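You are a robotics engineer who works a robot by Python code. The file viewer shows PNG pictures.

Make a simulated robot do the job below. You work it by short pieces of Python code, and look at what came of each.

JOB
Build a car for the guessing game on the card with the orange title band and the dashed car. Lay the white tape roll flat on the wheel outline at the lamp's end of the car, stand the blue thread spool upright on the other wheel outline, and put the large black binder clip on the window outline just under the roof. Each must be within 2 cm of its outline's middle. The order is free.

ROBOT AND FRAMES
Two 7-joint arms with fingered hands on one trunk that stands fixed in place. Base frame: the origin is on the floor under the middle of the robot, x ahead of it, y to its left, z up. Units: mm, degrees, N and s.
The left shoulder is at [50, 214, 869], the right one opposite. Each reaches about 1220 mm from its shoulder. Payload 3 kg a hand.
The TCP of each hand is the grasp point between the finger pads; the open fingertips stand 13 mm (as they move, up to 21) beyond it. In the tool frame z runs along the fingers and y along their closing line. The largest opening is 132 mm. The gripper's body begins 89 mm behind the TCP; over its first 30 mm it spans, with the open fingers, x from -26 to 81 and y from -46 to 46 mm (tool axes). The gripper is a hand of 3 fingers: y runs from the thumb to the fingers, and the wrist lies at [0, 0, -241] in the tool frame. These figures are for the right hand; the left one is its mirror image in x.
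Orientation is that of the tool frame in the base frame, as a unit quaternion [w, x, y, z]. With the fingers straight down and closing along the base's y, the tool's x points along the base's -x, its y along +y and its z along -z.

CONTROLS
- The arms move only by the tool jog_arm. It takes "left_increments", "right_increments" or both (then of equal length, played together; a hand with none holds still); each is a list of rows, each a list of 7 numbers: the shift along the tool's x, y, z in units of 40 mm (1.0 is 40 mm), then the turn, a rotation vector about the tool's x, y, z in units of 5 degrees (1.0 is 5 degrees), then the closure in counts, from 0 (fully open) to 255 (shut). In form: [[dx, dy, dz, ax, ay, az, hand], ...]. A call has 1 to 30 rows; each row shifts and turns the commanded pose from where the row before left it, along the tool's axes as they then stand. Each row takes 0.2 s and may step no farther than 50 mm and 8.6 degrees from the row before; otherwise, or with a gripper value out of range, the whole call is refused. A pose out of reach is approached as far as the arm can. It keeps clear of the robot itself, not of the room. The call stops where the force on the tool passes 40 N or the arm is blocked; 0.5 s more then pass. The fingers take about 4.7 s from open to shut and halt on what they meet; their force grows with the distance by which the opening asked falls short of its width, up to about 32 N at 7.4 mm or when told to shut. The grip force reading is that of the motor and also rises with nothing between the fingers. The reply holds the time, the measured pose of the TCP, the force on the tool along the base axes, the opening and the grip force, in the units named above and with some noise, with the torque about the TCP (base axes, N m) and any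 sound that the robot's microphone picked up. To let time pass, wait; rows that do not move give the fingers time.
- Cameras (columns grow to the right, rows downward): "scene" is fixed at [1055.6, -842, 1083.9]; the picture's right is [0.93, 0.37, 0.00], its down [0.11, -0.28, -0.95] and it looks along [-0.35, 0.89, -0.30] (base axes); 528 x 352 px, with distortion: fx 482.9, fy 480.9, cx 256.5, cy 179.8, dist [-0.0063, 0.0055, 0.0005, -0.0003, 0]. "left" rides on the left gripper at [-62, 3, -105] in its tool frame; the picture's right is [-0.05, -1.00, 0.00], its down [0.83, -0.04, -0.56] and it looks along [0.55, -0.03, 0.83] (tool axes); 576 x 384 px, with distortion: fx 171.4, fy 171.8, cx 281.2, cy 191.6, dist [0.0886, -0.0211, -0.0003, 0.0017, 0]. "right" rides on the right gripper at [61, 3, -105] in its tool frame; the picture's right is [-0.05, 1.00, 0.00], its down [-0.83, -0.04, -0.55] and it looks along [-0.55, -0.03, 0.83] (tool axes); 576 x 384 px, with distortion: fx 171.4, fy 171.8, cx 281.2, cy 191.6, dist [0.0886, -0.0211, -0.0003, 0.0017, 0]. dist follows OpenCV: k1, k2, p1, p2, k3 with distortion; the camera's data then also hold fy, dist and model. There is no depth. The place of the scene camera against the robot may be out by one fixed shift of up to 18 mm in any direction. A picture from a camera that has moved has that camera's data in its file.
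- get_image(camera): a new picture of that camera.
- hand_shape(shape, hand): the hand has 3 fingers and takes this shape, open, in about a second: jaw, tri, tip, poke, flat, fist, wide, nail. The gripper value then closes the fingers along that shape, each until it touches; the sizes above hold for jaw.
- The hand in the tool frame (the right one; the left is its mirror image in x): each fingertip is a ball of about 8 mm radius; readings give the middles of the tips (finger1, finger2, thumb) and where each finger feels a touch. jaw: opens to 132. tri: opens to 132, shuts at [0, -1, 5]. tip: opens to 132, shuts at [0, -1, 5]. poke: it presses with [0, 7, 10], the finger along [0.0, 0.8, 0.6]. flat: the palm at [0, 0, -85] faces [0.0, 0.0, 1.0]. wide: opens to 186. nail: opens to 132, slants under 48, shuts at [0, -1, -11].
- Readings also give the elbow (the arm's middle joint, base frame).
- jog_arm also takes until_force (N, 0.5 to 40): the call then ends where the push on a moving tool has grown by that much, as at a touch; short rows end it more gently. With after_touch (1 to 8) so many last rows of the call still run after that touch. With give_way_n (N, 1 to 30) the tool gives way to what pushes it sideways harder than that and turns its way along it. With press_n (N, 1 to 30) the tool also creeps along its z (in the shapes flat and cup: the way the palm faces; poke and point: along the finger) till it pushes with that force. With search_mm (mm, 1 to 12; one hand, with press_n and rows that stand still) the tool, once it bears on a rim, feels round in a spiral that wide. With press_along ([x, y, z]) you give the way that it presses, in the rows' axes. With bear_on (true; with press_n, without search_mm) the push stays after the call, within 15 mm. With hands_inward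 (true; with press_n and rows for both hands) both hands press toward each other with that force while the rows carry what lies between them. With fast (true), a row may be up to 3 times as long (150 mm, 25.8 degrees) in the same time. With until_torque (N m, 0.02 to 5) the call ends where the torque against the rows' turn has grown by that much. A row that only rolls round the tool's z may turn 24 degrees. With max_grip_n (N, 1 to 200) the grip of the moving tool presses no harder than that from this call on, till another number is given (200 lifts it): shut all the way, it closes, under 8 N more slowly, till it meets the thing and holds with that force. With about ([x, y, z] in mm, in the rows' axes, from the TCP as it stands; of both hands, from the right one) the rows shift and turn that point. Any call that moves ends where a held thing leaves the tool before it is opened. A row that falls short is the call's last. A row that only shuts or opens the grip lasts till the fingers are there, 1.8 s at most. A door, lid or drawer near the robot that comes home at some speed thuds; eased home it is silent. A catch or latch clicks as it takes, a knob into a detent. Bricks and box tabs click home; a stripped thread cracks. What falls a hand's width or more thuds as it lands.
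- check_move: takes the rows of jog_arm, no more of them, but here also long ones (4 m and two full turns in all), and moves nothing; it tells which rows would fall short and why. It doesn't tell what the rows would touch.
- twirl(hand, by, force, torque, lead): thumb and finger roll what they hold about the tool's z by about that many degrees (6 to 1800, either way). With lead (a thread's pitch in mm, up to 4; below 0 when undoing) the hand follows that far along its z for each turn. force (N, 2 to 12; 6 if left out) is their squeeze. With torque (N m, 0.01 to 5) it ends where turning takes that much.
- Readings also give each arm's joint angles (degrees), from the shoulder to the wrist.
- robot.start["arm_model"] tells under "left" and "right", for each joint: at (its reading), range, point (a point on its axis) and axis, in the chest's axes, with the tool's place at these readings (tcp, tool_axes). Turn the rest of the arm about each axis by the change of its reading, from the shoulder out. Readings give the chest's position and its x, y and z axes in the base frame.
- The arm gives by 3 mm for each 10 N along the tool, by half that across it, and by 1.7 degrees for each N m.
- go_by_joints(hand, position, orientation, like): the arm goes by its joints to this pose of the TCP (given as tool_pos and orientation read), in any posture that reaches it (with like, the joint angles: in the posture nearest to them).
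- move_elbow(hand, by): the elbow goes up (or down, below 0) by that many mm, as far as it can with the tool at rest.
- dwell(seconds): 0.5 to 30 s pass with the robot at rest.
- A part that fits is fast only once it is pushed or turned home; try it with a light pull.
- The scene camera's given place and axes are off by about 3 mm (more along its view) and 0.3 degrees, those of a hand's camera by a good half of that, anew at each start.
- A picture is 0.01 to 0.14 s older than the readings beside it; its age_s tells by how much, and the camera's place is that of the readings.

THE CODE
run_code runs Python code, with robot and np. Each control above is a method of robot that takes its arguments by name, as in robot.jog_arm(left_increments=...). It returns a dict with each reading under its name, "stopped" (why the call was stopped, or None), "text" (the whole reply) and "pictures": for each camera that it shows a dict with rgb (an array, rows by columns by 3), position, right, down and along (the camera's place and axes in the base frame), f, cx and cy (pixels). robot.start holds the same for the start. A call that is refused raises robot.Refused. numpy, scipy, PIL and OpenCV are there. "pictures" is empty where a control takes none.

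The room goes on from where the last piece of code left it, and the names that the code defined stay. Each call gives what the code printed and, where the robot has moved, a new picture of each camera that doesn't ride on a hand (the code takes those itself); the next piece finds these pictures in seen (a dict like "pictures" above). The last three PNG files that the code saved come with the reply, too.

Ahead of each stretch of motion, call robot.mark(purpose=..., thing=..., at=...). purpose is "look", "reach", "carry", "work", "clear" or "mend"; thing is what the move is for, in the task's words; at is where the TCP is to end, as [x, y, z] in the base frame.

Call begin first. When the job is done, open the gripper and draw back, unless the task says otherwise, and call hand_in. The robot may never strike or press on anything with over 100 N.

Request:
begin()

```text
The code runs in /workdir/runs/start0.
time_s: 0.0
left_tool_pos: [608.8, 166.2, 985.9]
left_orientation: [0.0, 0.027, 1.0, 0.0]
left_contact_force: [0.1, 0.3, 0.1]
left_moment: [-0.02, -0.03, 0.02]
left_gripper_width: 131.9
left_gripper_force: 0.0
left_shape: jaw
left_fingertips: [[-11.3, 74.7, 5.2], [11.7, 74.2, 4.6], [0.5, -74.9, 4.1]]
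left_joint angles: [-5.7, 8.9, 0.8, 20.2, -1.4, 24.2, 92.3]
left_elbow: [389.9, 189.2, 1387.0]
right_tool_pos: [695.8, -426.9, 993.3]
right_orientation: [0.0, 0.028, 1.0, 0.0]
right_contact_force: [0.7, -0.5, 0.0]
right_moment: [-0.02, -0.05, 0.01]
right_gripper_width: 131.8
right_gripper_force: 0.0
right_shape: jaw
right_fingertips: [[12.0, 74.4, 4.4], [-11.9, 74.1, 5.8], [0.1, -75.3, 4.3]]
right_joint angles: [13.2, 15.7, 3.4, 10.1, -4.6, 30.7, -105.2]
right_elbow: [462.3, -349.5, 1331.6]
chest position: [0.3, -0.3, 953.4]
chest axes: [[1.0, 0.0, 0.0], [0.0, 1.0, 0.0], [0.0, 0.0, 1.0]]
at 0 s; pictures: scene
```

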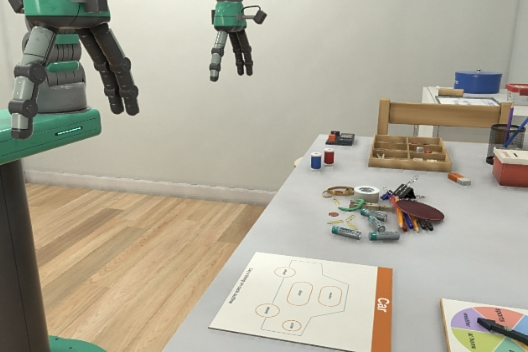

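```python
from PIL import Image
import cv2, json
print(robot.start.keys())
print(robot.start['arm_model'])
pics={}
for c in ['scene','left','right']:
    r=robot.get_image(camera=c)
    p=r['pictures'][c]; pics[c]=p
    print(c,{k:v for k,v in p.items() if k!='rgb'})
    Image.fromarray(p['rgb']).resize((p['rgb'].shape[1]*3,p['rgb'].shape[0]*3),Image.LANCZOS).save(c+'.png')
```

```text
dict_keys(['stopped', 'text', 'time_s', 'left_tool_pos', 'left_orientation', 'left_contact_force', 'left_moment', 'left_gripper_width', 'left_gripper_force', 'left_shape', 'left_fingertips', 'left_joint angles', 'left_elbow', 'right_tool_pos', 'right_orientation', 'right_contact_force', 'right_moment', 'right_gripper_width', 'right_gripper_force', 'right_shape', 'right_fingertips', 'right_joint angles', 'right_elbow', 'chest position', 'chest axes', 'pictures', 'arm_model'])
{'left': {'at': [-5.74, 8.89, 0.77, 20.19, -1.45, 24.2, 92.33], 'range': [[-141.0, 141.0], [-24.0, 37.0], [-36.0, 36.0], [-17.0, 37.0], [-164.0, 164.0], [-39.0, 39.0], [-172.0, 172.0]], 'point': [[50.0, 213.7, -85.0], [84.7, 210.3, 147.0], [152.4, 204.5, 282.4], [386.5, 187.5, 435.1], [458.5, 180.6, 412.4], [607.9, 166.3, 273.4], [607.9, 166.3, 213.4]], 'axis': [[0.0, 0.0, 1.0], [0.2998, 2.985, 0.0], [-1.7784, 0.1786, 0.8973], [0.3516, 3.9834, -0.0961], [-0.9498, 0.0911, 0.2992], [0.2864, 2.9863, 0.0003], [0.0001, -0.0001, 1.0]], 'slides': [False, False, False, False, False, False, False], 'tcp': [607.9, 166.3, 32.1], 'tool_axes': [[-0.9985, 0.0548, 0.0001], [0.0548, 0.9985, 0.0001], [-0.0001, 0.0001, -1.0]]}, 'right': {'at': [13.15, 15.73, 3.39, 10.12, -4.6, 30.73, -105.15], 'range': [[-141.0, 141.0], [-24.0, 37.0], [-36.0, 36.0], [-17.0, 37.0], [-164.0, 164.0], [-39.0, 39.0], [-172.0, 172.0]], 'point': [[50.0, -213.8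, -85.0], [108.5, -227.4, 137.5], [215.6, -257.1, 240.4], [462.9, -349.6, 376.9], [534.8, -373.4, 379.7], [696.7, -426.9, 280.7], [696.7, -426.9, 220.7]], 'axis': [[0.0, 0.0, -1.0], [0.6825, 2.9213, 0.0], [1.3234, -0.3092, -1.4673], [1.241, 3.7891, 0.3208], [0.9487, -0.3139, 0.0373], [0.9423, 2.8482, 0.0001], [-0.0007, 0.0003, -1.0]], 'slides': [False, False, False, False, False, False, False], 'tcp': [696.5, -426.9, 39.4], 'tool_axes': [[-0.9985, 0.055, 0.0008], [0.055, 0.9985, 0.0003], [-0.0007, 0.0003, -1.0]]}}
scene {'position': array([1055.6, -842. , 1083.9]), 'right': array([0.9309, 0.3653, 0.    ]), 'down': array([ 0.1101, -0.2806, -0.9535]), 'along': array([-0.3483,  0.8876, -0.3014]), 'f': 482.9, 'cx': 256.5, 'cy': 179.8, 'fy': 480.9, 'dist': array([-0.0063,  0.0055,  0.0005, -0.0003,  0.    ]), 'model': 'radial', 'age_s': 0.022}
left {'position': array([ 669.6,  166.4, 1091.9]), 'right': array([-3.7e-03, -1.0e+00, -6.0e-04]), 'down': array([-0.8317,  0.0027,  0.5551]), 'along': array([-0.5551,  0.0025, -0.8317]), 'f': 171.4, 'cx': 281.2, 'cy': 191.6, 'fy': 171.8, 'dist': array([ 0.0886, -0.0211, -0.0003,  0.0017,  0.    ]), 'model': 'radial', 'age_s': 0.041}
right {'position': array([ 633.8, -420.2, 1098.6]), 'right': array([ 1.056e-01,  9.944e-01, -1.000e-04]), 'down': array([ 0.8268, -0.0878,  0.5556]), 'along': array([ 0.5525, -0.0587, -0.8315]), 'f': 171.4, 'cx': 281.2, 'cy': 191.6, 'fy': 171.8, 'dist': array([ 0.0886, -0.0211, -0.0003,  0.0017,  0.    ]), 'model': 'radial', 'age_s': 0.026}
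at 0 s; pictures: scene.png, left.png, right.png
```

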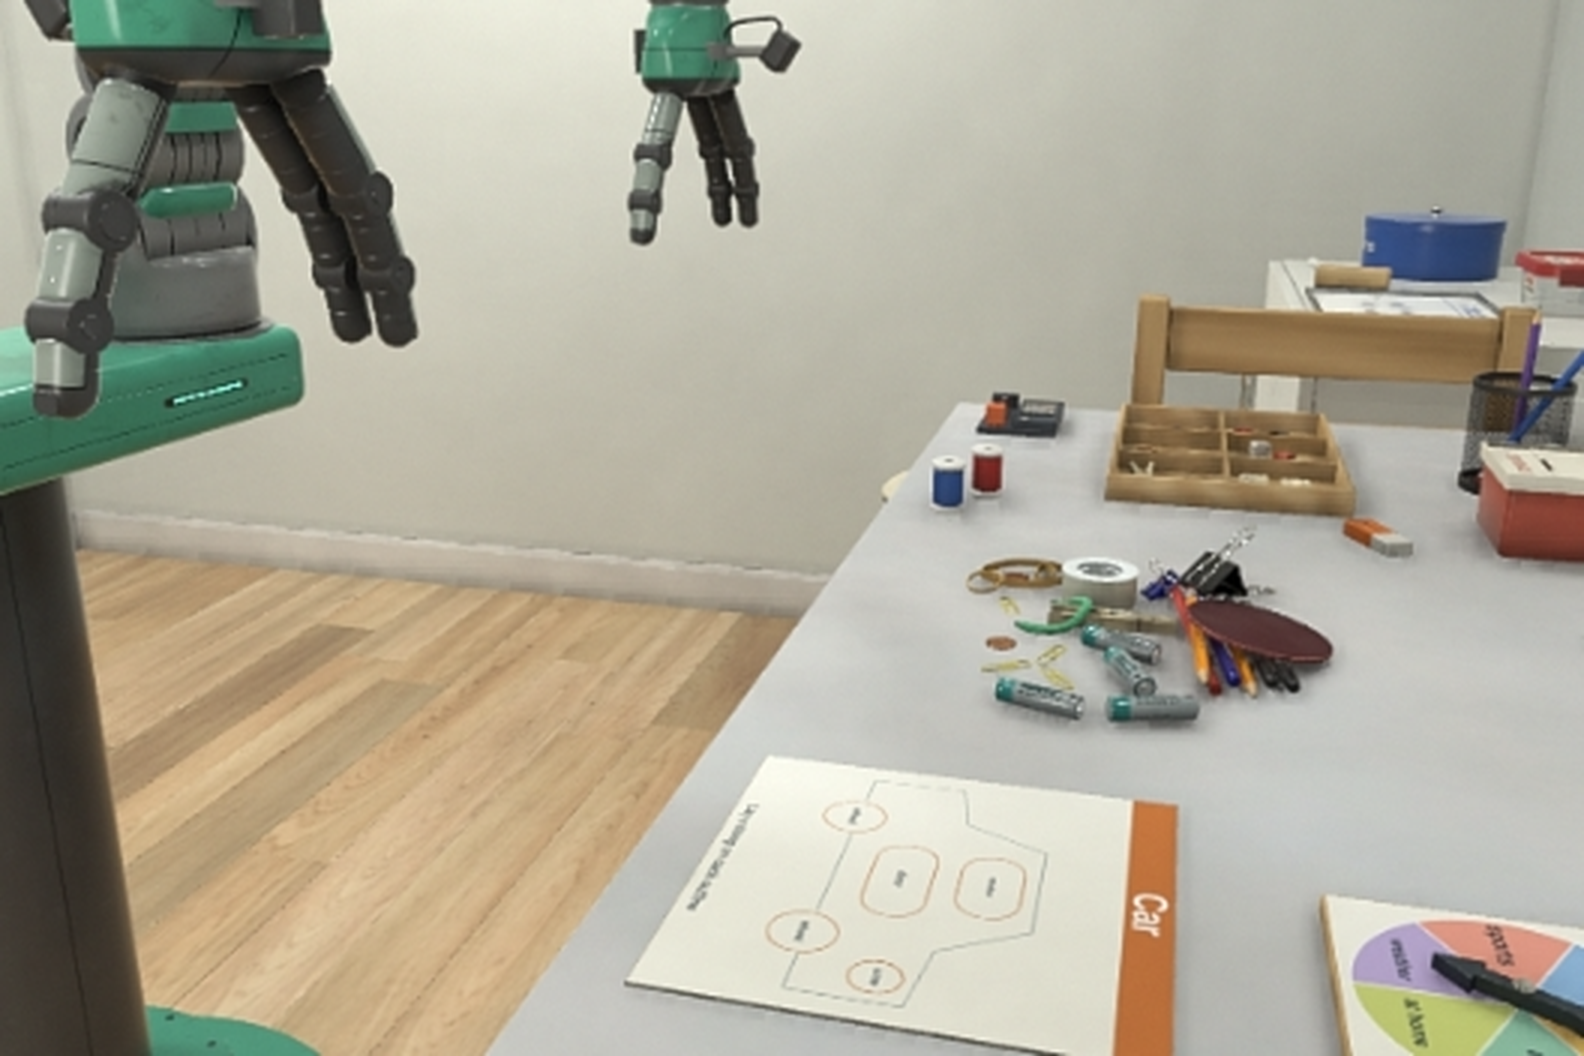

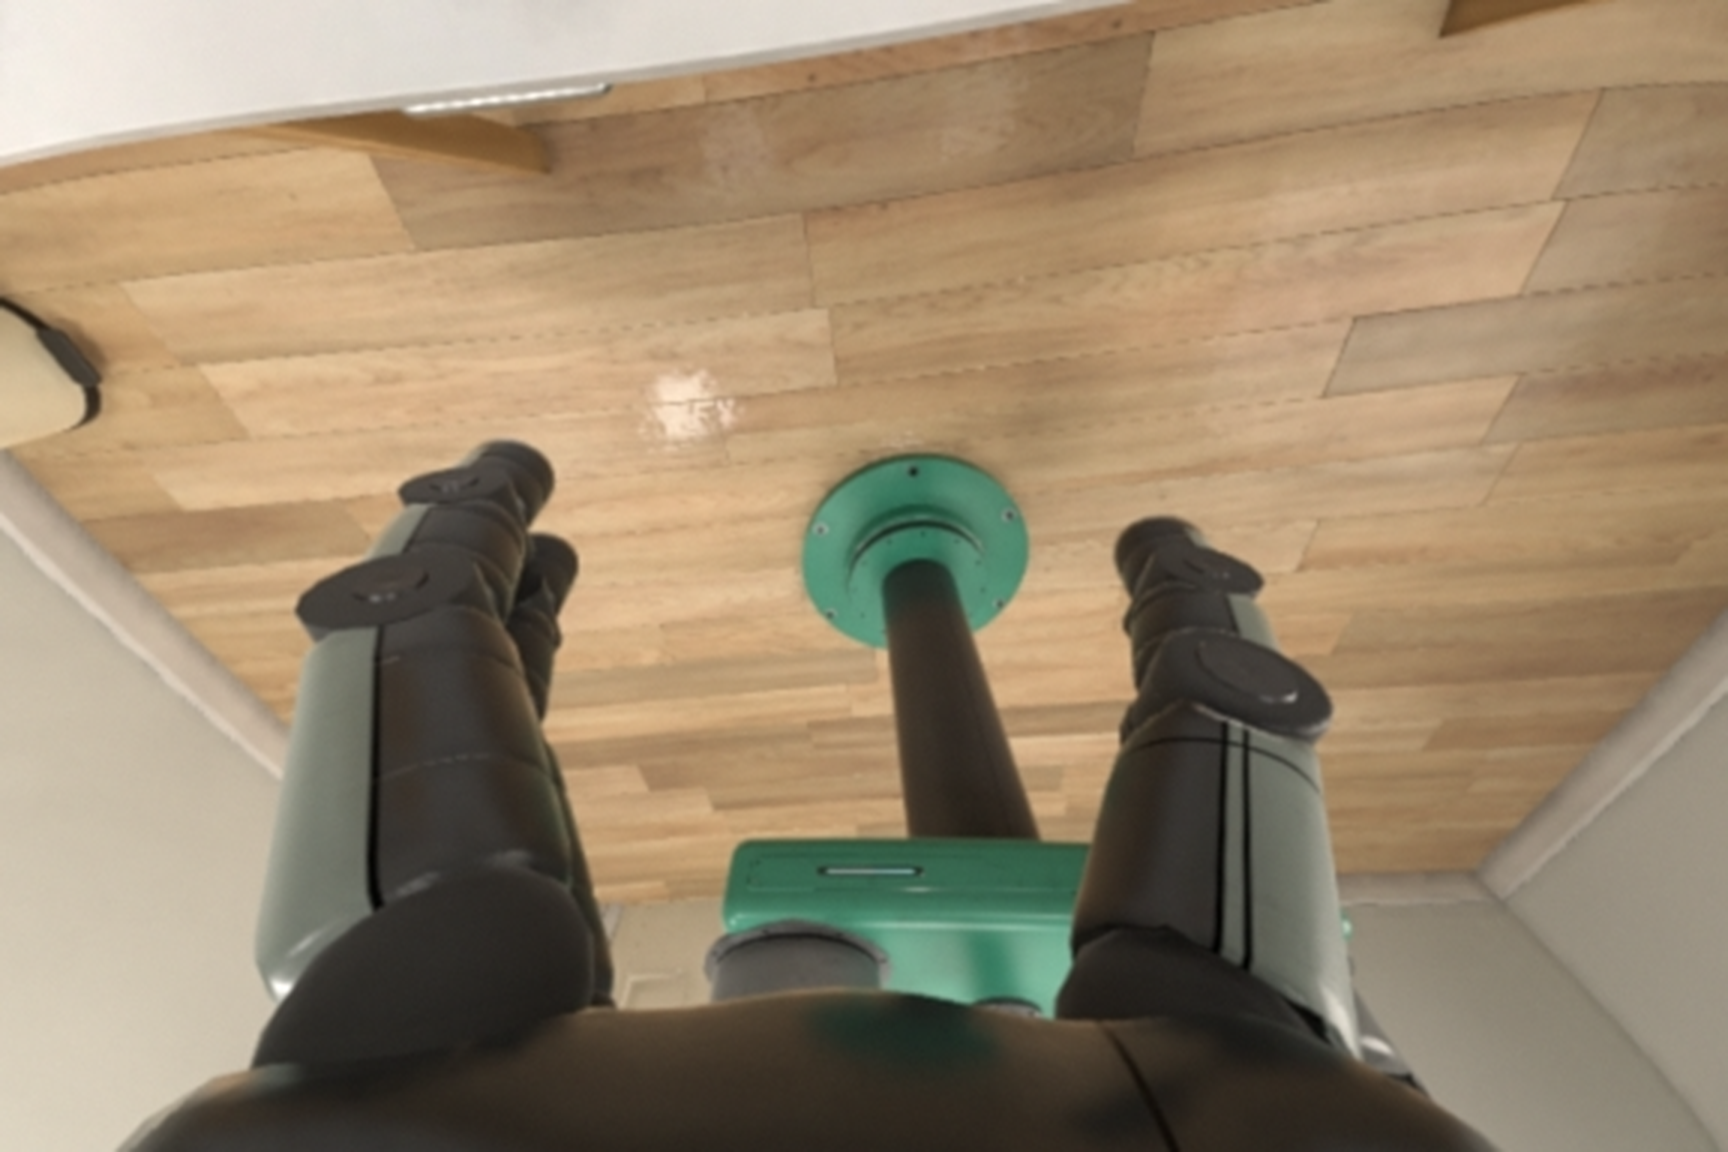

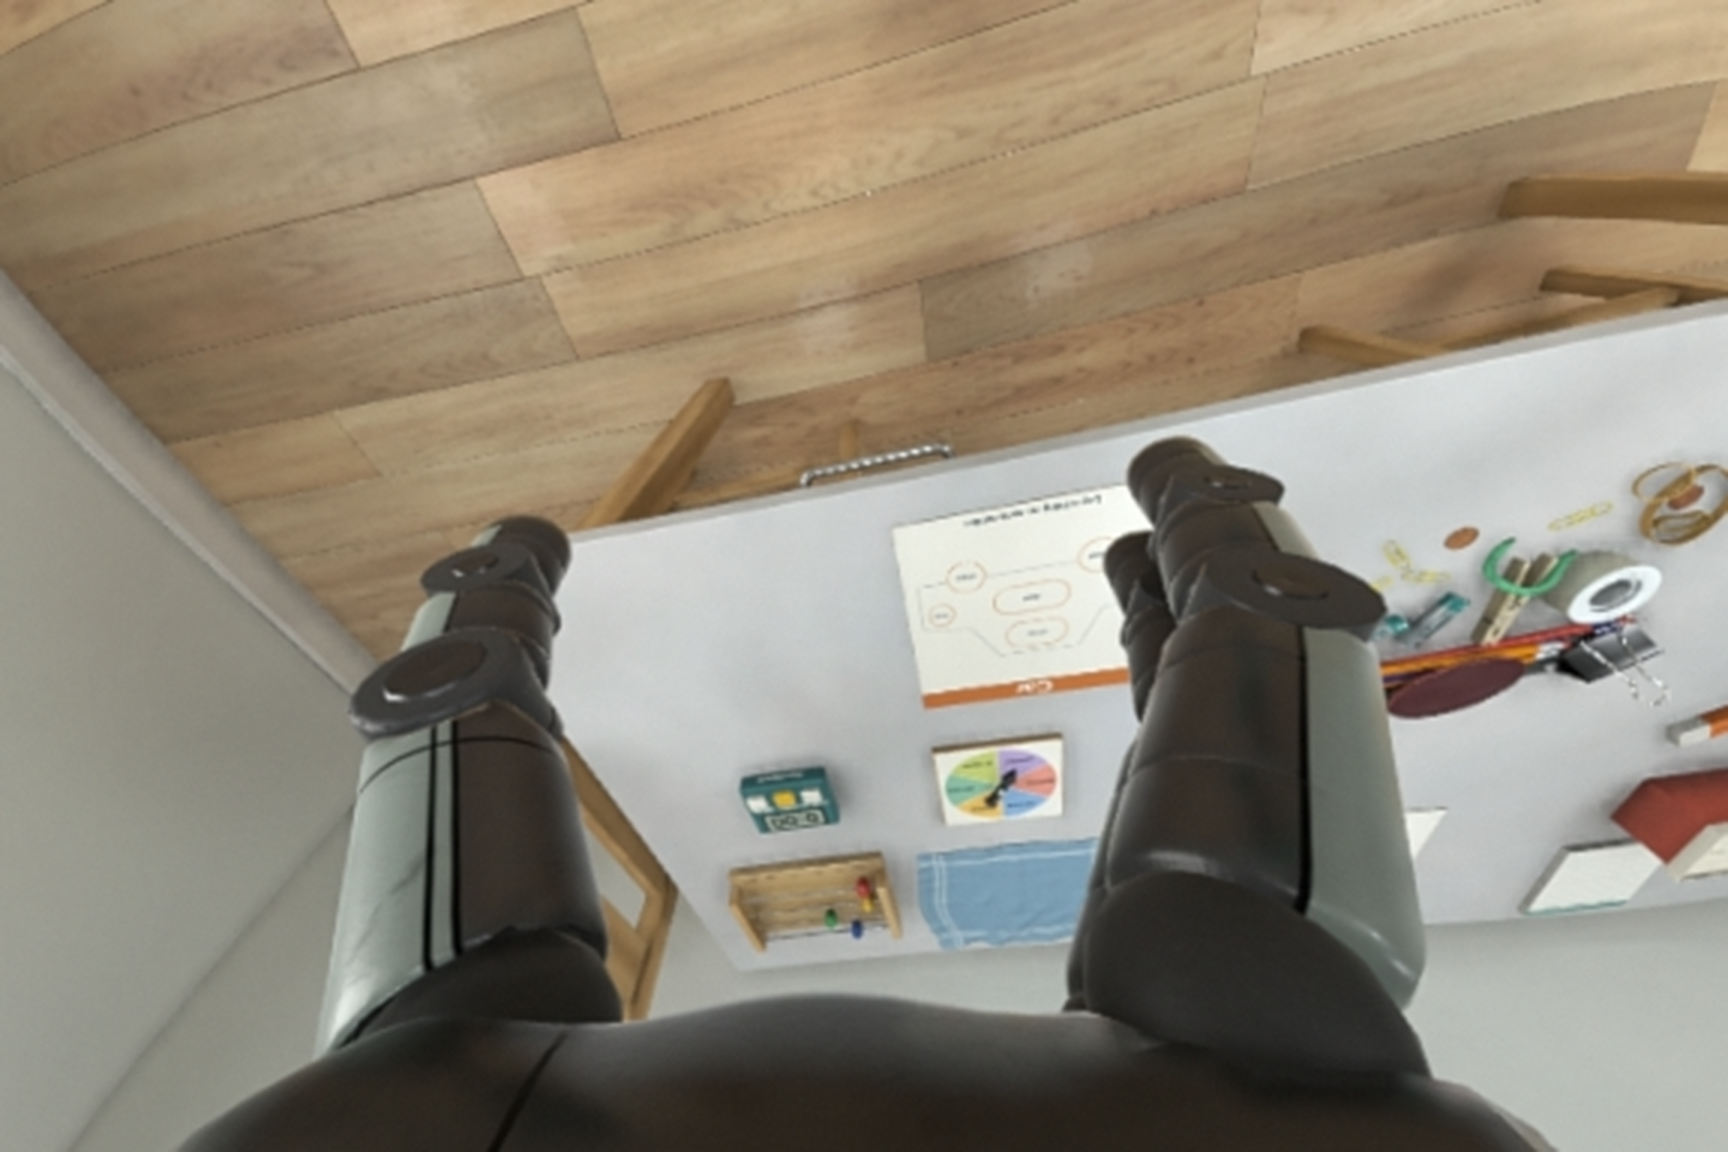

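```python
from scipy.spatial.transform import Rotation as Rot
def grab(c,n=6):
    ps=[robot.get_image(camera=c)['pictures'][c] for i in range(n)]
    p=dict(ps[-1]); p['rgb']=np.mean([q['rgb'].astype(float) for q in ps],0).round().astype(np.uint8)
    for k in ['position','right','down','along']: p[k]=np.mean([q[k] for q in ps],0)
    return p
def Kof(p): return np.array([[p['f'],0,p['cx']],[0,p['fy'],p['cy']],[0,0,1.]])
def ray(p,uv):
    n=cv2.undistortPointsIter(np.array([[uv]],float),Kof(p),np.array(p['dist'],float),None,None,(3,200,1e-9))[0,0]
    d=n[0]*np.array(p['right'])+n[1]*np.array(p['down'])+np.array(p['along'])
    return np.array(p['position'],float),d/np.linalg.norm(d)
def onz(p,uv,z):
    o,d=ray(p,uv); return o+d*(z-o[2])/d[2]
def proj(p,X):
    X=np.atleast_2d(X)-p['position']
    c=np.stack([X@p['right'],X@p['down'],X@p['along']],1)
    return cv2.projectPoints(c,np.zeros(3),np.zeros(3),Kof(p),np.array(p['dist'],float))[0][:,0]
def tri(obs):
    A=np.zeros((3,3));b=np.zeros(3)
    for p,uv in obs:
        o,d=ray(p,uv);M=np.eye(3)-np.outer(d,d);A+=M;b+=M@o
    X=np.linalg.solve(A,b)
    return X.round(1),[ (proj(p,X)[0]-uv).round(1) for p,uv in obs]
from PIL import ImageDraw
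def crop(p,box,s,name,pts=None,grid=10):
    x0,y0,x1,y1=box
    im=Image.fromarray(p['rgb'][y0:y1,x0:x1]).resize(((x1-x0)*s,(y1-y0)*s),Image.BICUBIC)
    d=ImageDraw.Draw(im)
    for x in range((x0//grid+1)*grid,x1,grid):
        X=(x-x0+.5)*s; d.line([X,0,X,8],fill='red'); d.text((X-8,10),str(x),fill='red')
    for y in range((y0//grid+1)*grid,y1,grid):
        Y=(y-y0+.5)*s; d.line([0,Y,8,Y],fill='red'); d.text((10,Y-5),str(y),fill='red')
    if pts is not None:
        for u,v in pts:
            X=(u-x0+.5)*s;Y=(v-y0+.5)*s; d.ellipse([X-2,Y-2,X+2,Y+2],fill='magenta')
    im.save(name)
S0=grab('scene',10);R0=grab('right',10)
crop(S0,(300,135,460,250),10,'a.png')
crop(R0,(440,140,576,260),10,'b.png')
crop(S0,(200,240,400,352),8,'c.png')
```

```text
at 0 s; pictures: a.png, b.png, c.png
```

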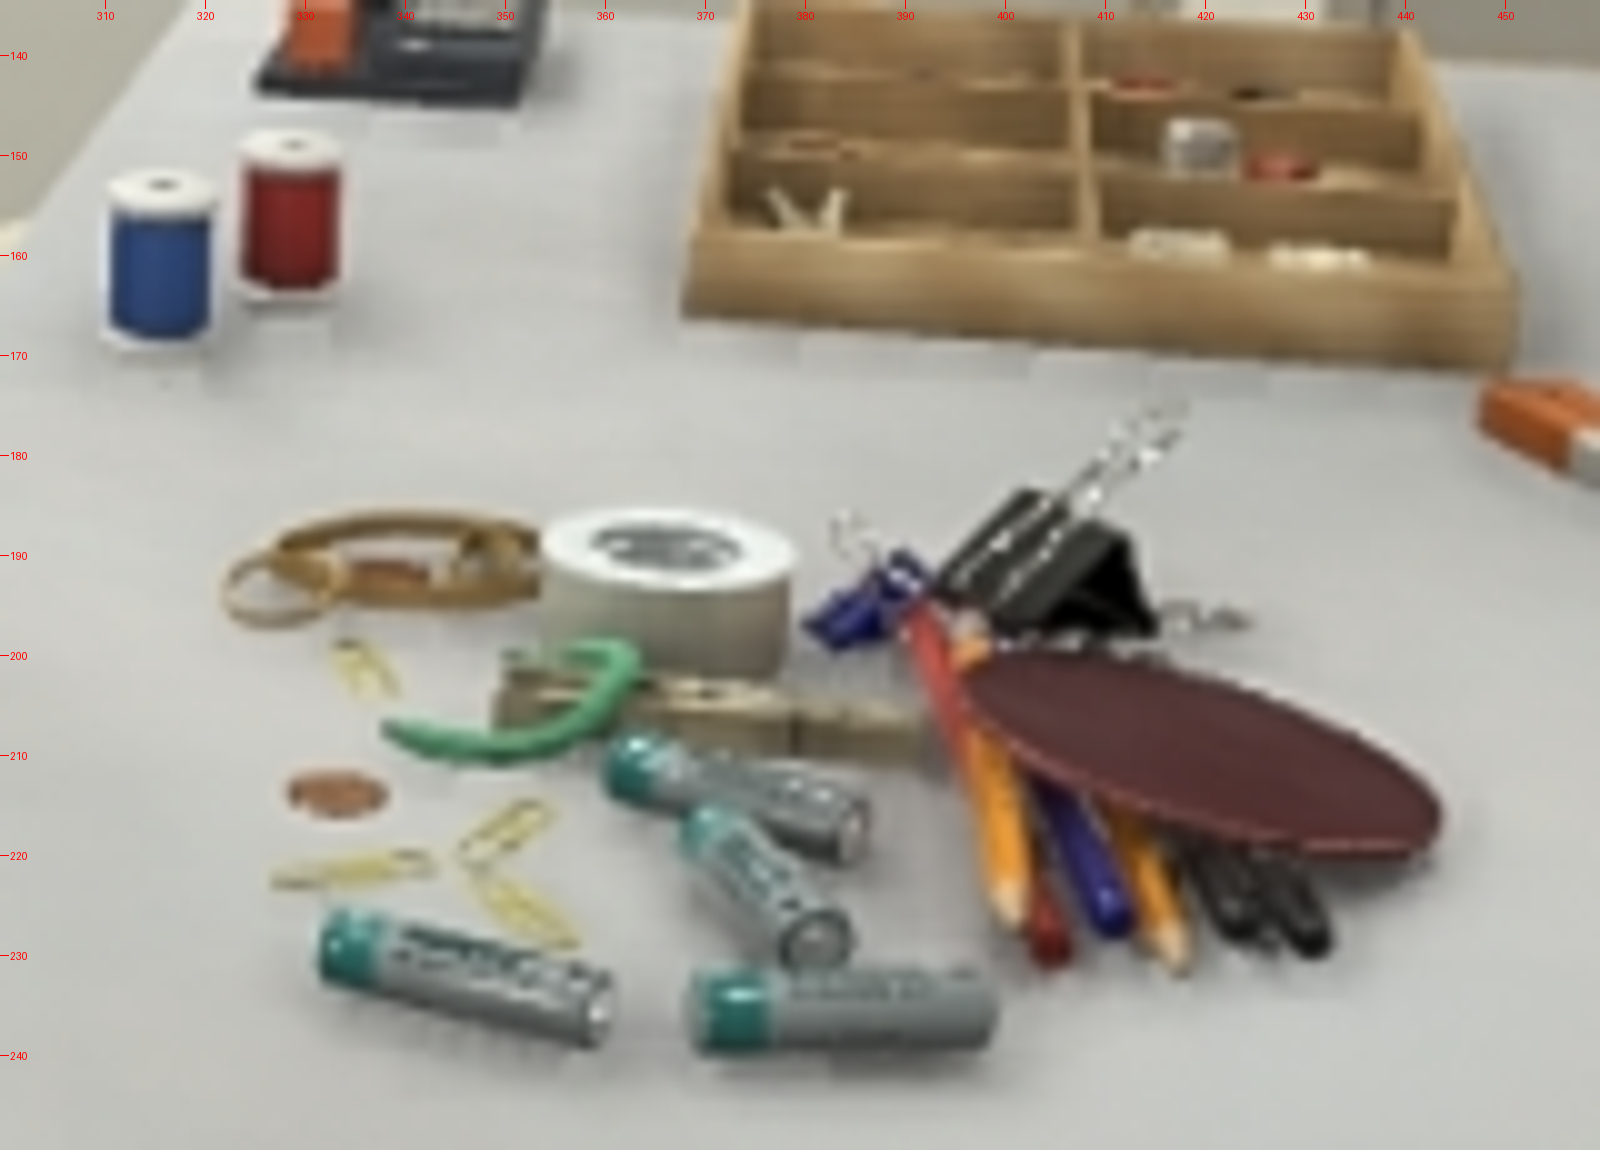

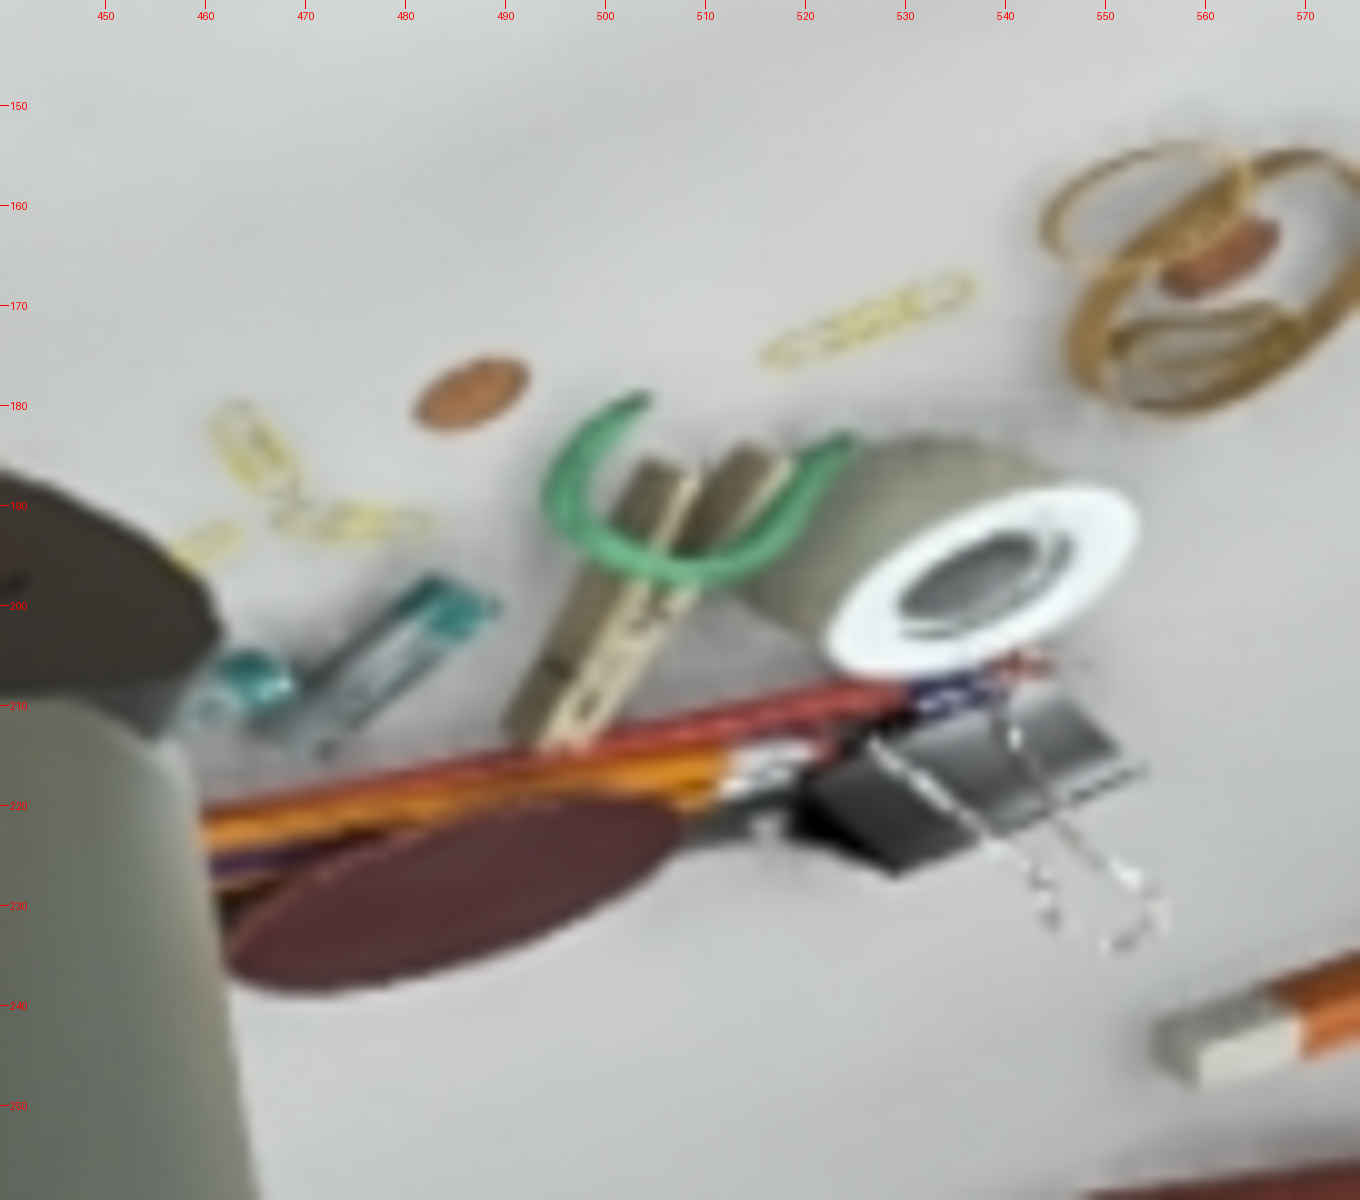

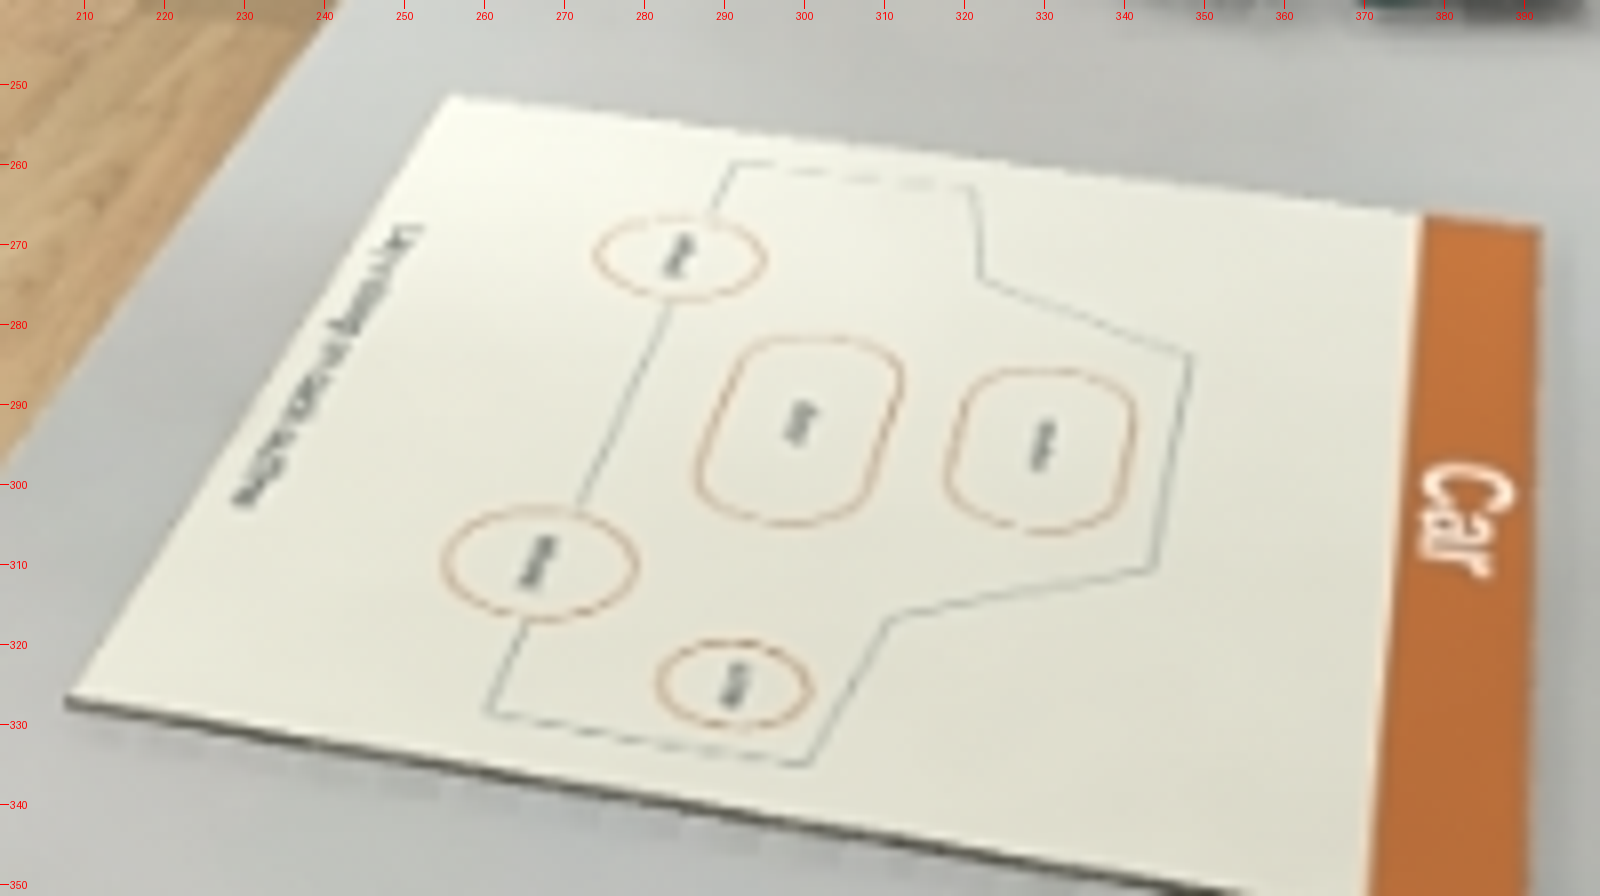

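```python
crop(R0,(290,155,390,245),12,'a.png')
st=robot.start
def Rq(q): return Rot.from_quat([q[1],q[2],q[3],q[0]]).as_matrix()
tips={}
for h in ['left','right']:
    tips[h]=np.array(st[h+'_tool_pos'])+np.array(st[h+'_fingertips'])@Rq(st[h+'_orientation']).T
    print(tips[h],proj(S0,tips[h]))
crop(S0,(0,70,150,150),10,'b.png',proj(S0,tips['right']))
crop(S0,(195,40,270,95),16,'c.png',proj(S0,tips['left']))
```

```text
[[624.1143981  240.18141125 980.7       ]
 [601.12092734 240.92323496 981.3       ]
 [604.25907483  91.43610498 981.8       ]] [[253.80938742  73.42003922]
 [244.96250299  72.82103819]
 [218.89985813  78.49261496]]
[[ 687.98193736 -351.94509425  988.9       ]
 [ 711.82770468 -353.58197573  987.5       ]
 [ 691.48666006 -502.07642648  989.        ]] [[123.35654574 108.82092498]
 [139.1176203  111.32026167]
 [ 29.8060417  132.57921278]]
at 0 s; pictures: a.png, b.png, c.png
```

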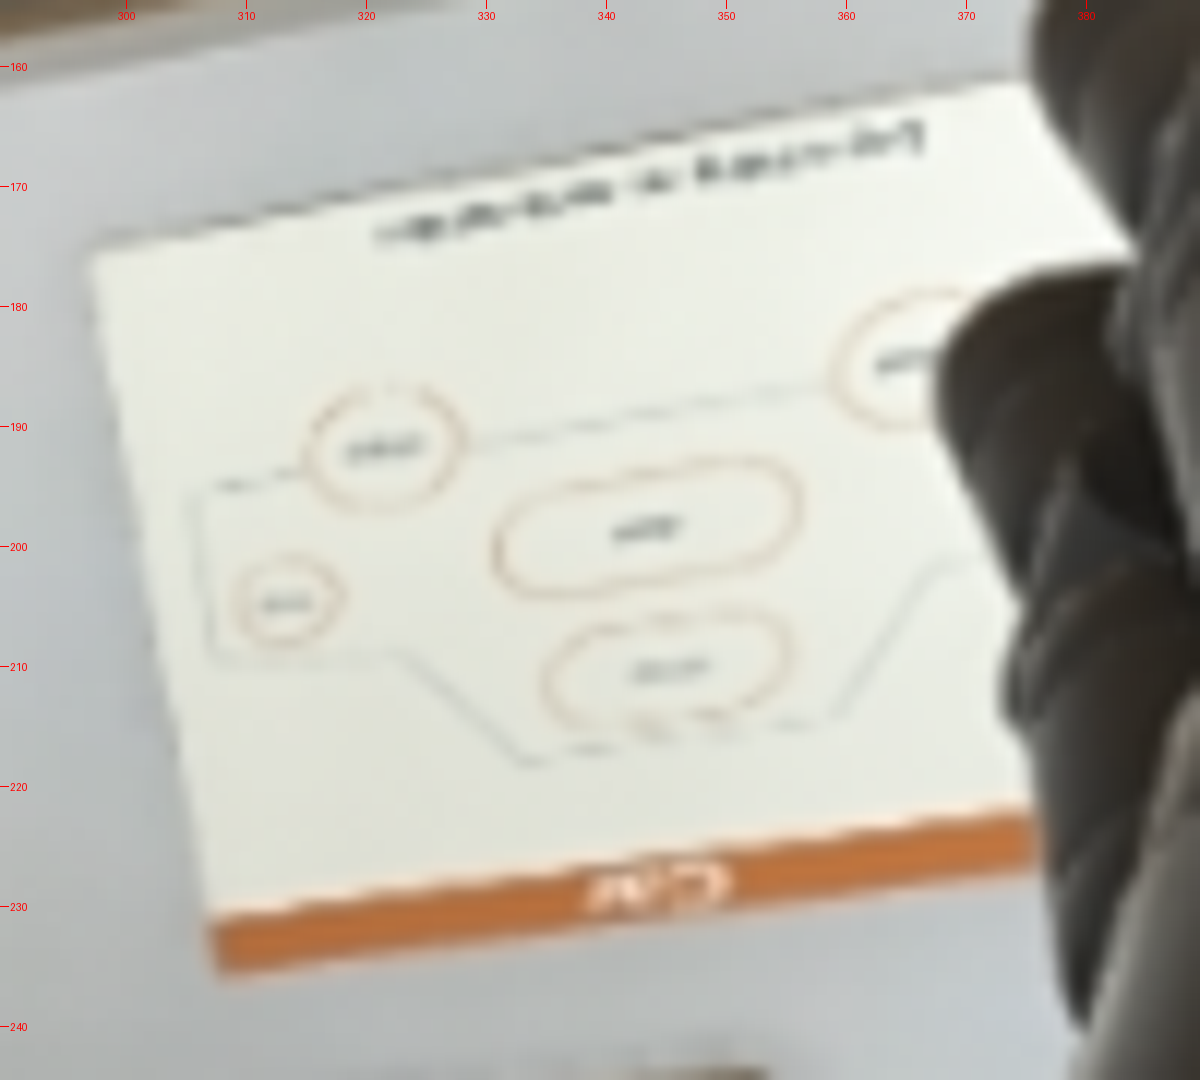

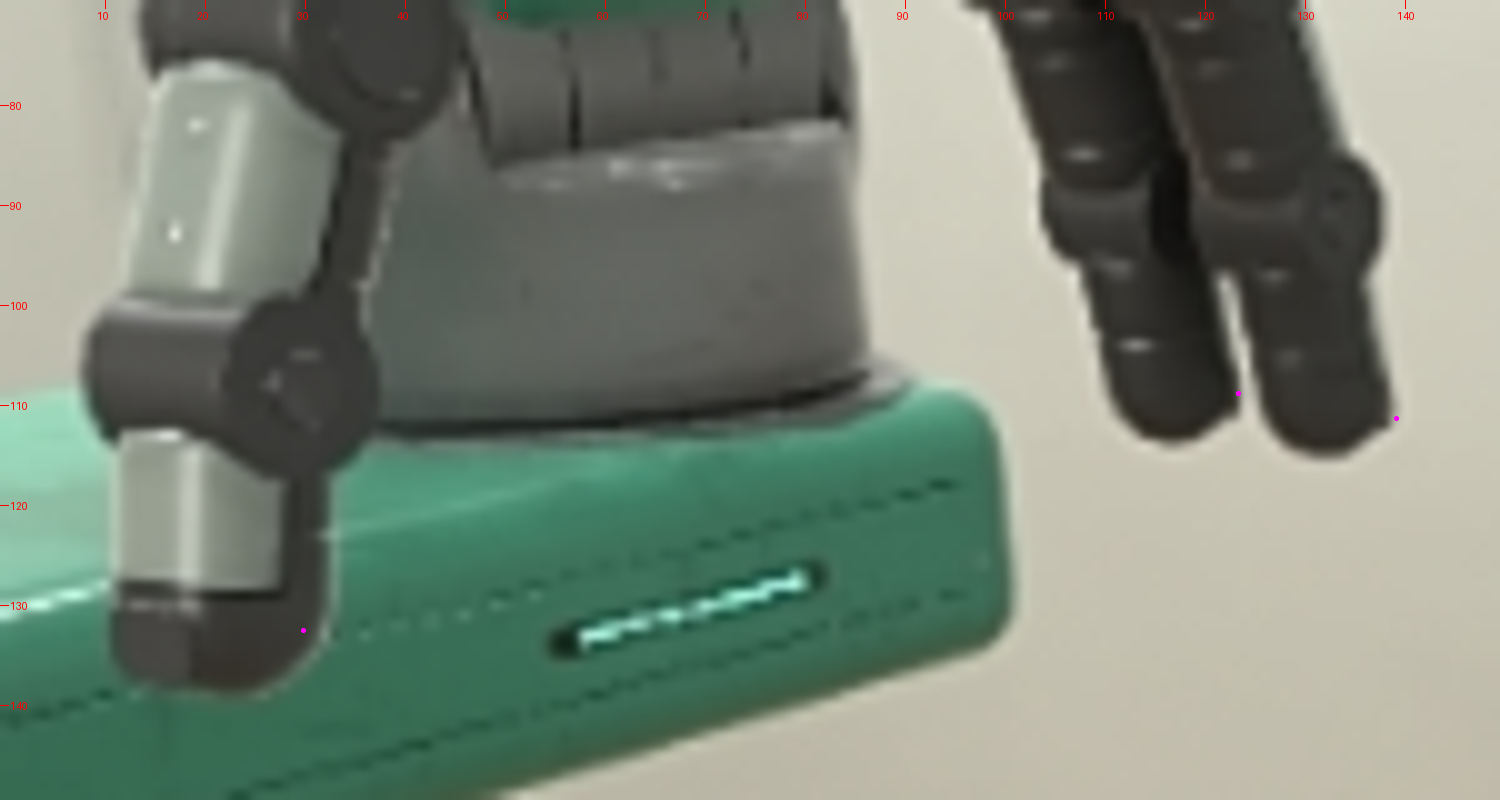

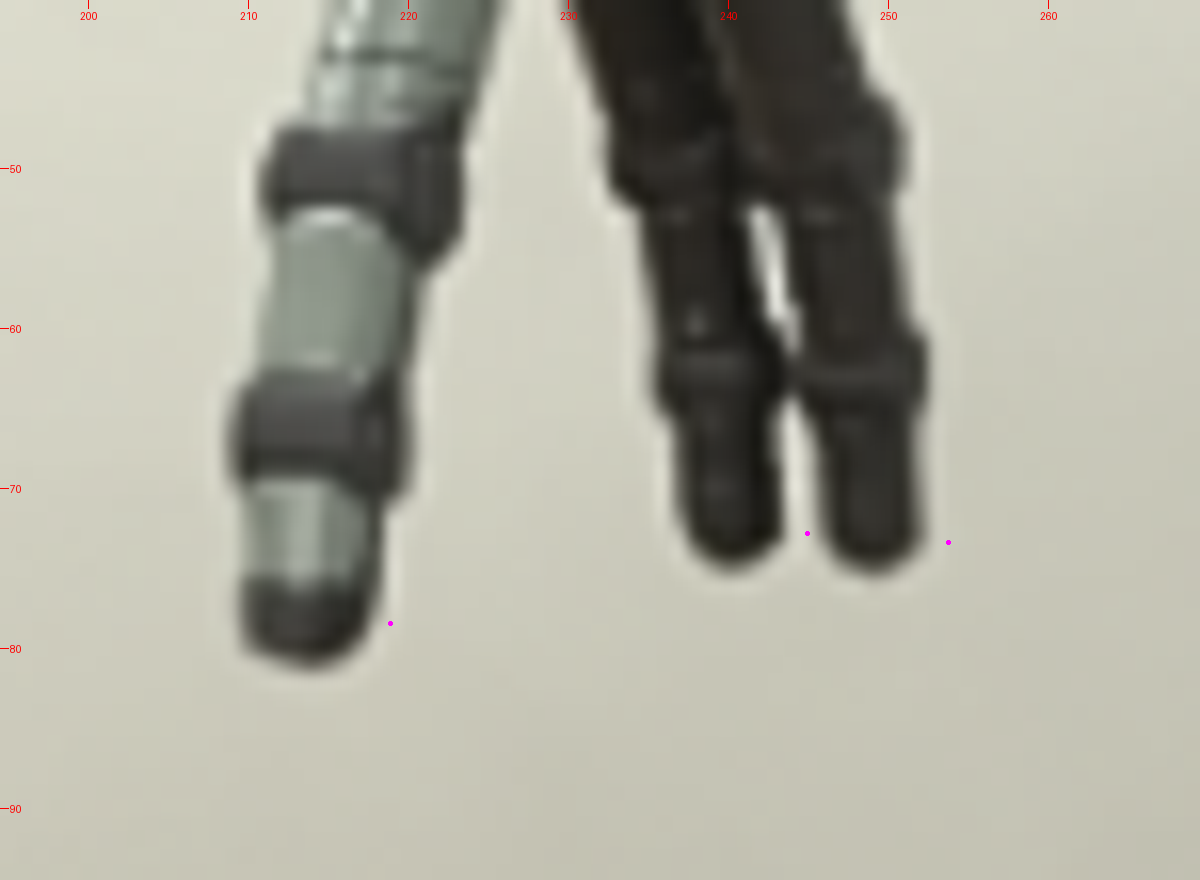

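```python
from scipy.optimize import least_squares
tipobs=[(tips['right'][0],(116.5,107.5)),(tips['right'][1],(132,109)),(tips['right'][2],(22.5,130.5)),(tips['left'][0],(249,72.2)),(tips['left'][1],(240.2,72)),(tips['left'][2],(213.8,77.3))]
card={'corner':((207.7,326.3),(296.8,175.5)),'wheelL':((266.8,310),(321.6,191.8)),'wheelO':((284.4,271.6),(366,184.2)),'lamp':((291.3,325),(313.5,204.5)),'door':((299.5,292.7),(343.4,198.4)),'window':((329.7,295.5),(345.2,210.2)),
'r1':((343.6,310.5),(333.2,218.2)),'r2':((348.4,284),(359.3,214.2)),'c1':((260.4,328.5),(305.7,195.4)),'c2':((300.5,335.2),(307.3,209.4)),'c3':((310.7,317),(323.2,209))}
oth={'coin':((333.2,214),(486.6,179)),'tape':((366.2,189.3),(537.5,197.7)),'gtip':((338,207),(504,179.3)),'clipc':((412,187.7),(529.3,227)),'clipd':((402.5,183.6),(553.5,216.3))}
def adj(p,d,r):
    q=dict(p);M=Rot.from_rotvec(np.radians(r)).as_matrix()
    q['position']=p['position']+d
    for k in ['right','down','along']: q[k]=M@p[k]
    return q
def res(x):
    S=adj(S0,x[:3],x[3:6]);R=adj(R0,x[6:9],x[9:12]);z=x[12]
    e=[x[:3]/10,x[3:6]/.3,x[6:9]/1.7,x[9:12]/.2]
    for X,uv in tipobs:e.append((proj(S,X)[0]-uv)/.8)
    for a,b in card.values(): e.append((proj(R,onz(S,a,z))[0]-b)/.4)
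    a,b=oth['coin'];e.append((proj(R,onz(S,a,z-1))[0]-b)/.6)
    for a,b in oth.values():
        o,d=ray(S,a);o2,d2=ray(R,b);n=np.cross(d,d2);e.append([(o-o2)@n/np.linalg.norm(n)/1.5])
    return np.concatenate(e)
f=least_squares(res,np.r_[np.zeros(12),750]);print(f.x.round(2),f.cost,np.sqrt(np.diag(np.linalg.inv(f.jac.T@f.jac))).round(2))
cal=f.x.copy()
S=adj(S0,cal[:3],cal[3:6]);R=adj(R0,cal[6:9],cal[9:12])
for k,(a,b) in {**card,**oth}.items(): print(k,*tri([(S,a),(R,b)]))
zt=cal[12]-2
for k,uv in {'blue base':(315.4,167.5),'red base':(328.5,163.3),'clip':(415,198),'handle':(424,196.5)}.items():print(k,onz(S,uv,zt))
```

```text
[ 9.8000e+00 -2.5800e+00 -1.4800e+00 -3.0000e-02  7.0000e-02 -1.6000e-01
  6.8000e-01  6.9000e-01 -6.0000e-02  6.0000e-02 -8.0000e-02 -5.0000e-02
  7.4113e+02] 4.498311728752414 [3.94 2.62 1.63 0.09 0.18 0.15 1.42 1.42 1.36 0.14 0.16 0.16 2.28]
corner [ 830.9 -403.3  741.7] [array([ 0.1, -0.1]), array([-0. , -0.1])]
wheelL [ 884.2 -344.3  741. ] [array([ 0., -0.]), array([-0., -0.])]
wheelO [ 873.5 -240.7  741. ] [array([-0.1,  0.1]), array([0., 0.])]
lamp [ 922.6 -364.3  741. ] [array([-0.1,  0.1]), array([0., 0.])]
door [ 910.8 -289.1  740.8] [array([-0.1,  0.1]), array([0., 0.])]
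window [ 950.4 -281.2  740.8] [array([ 0.1, -0.1]), array([-0., -0.])]
r1 [ 975.2 -311.3  741.7] [array([ 0.1, -0.2]), array([-0.1, -0.1])]
r2 [ 967.9 -243.2  741.4] [array([-0.,  0.]), array([0., 0.])]
c1 [ 890.8 -384.   741.1] [array([ 0.1, -0.1]), array([-0. , -0.1])]
c2 [ 938.4 -380.4  740.9] [array([-0.5,  0.4]), array([0.2, 0.2])]
c3 [ 940.1 -339.1  741. ] [array([ 0.2, -0.2]), array([-0.1, -0.1])]
coin [888.9  13.7 740.1] [array([ 0. , -0.1]), array([-0.1, -0. ])]
tape [934.  113.8 764. ] [array([-0.,  0.]), array([0., 0.])]
gtip [891.3  45.2 743.6] [array([ 0., -0.]), array([-0.1, -0. ])]
clipc [1021.8  144.   768.6] [array([-0. ,  0.1]), array([0., 0.])]
clipd [999.4 191.3 760.6] [array([-0.,  0.]), array([0., 0.])]
blue base [774.02499109 319.32197267 739.12532092]
red base [796.12124001 370.95225955 739.12532092]
clip [1028.85638933  168.10499858  739.12532092]
handle [1046.02933518  184.88310692  739.12532092]
at 0 s; pictures: none, as the robot has not moved
```

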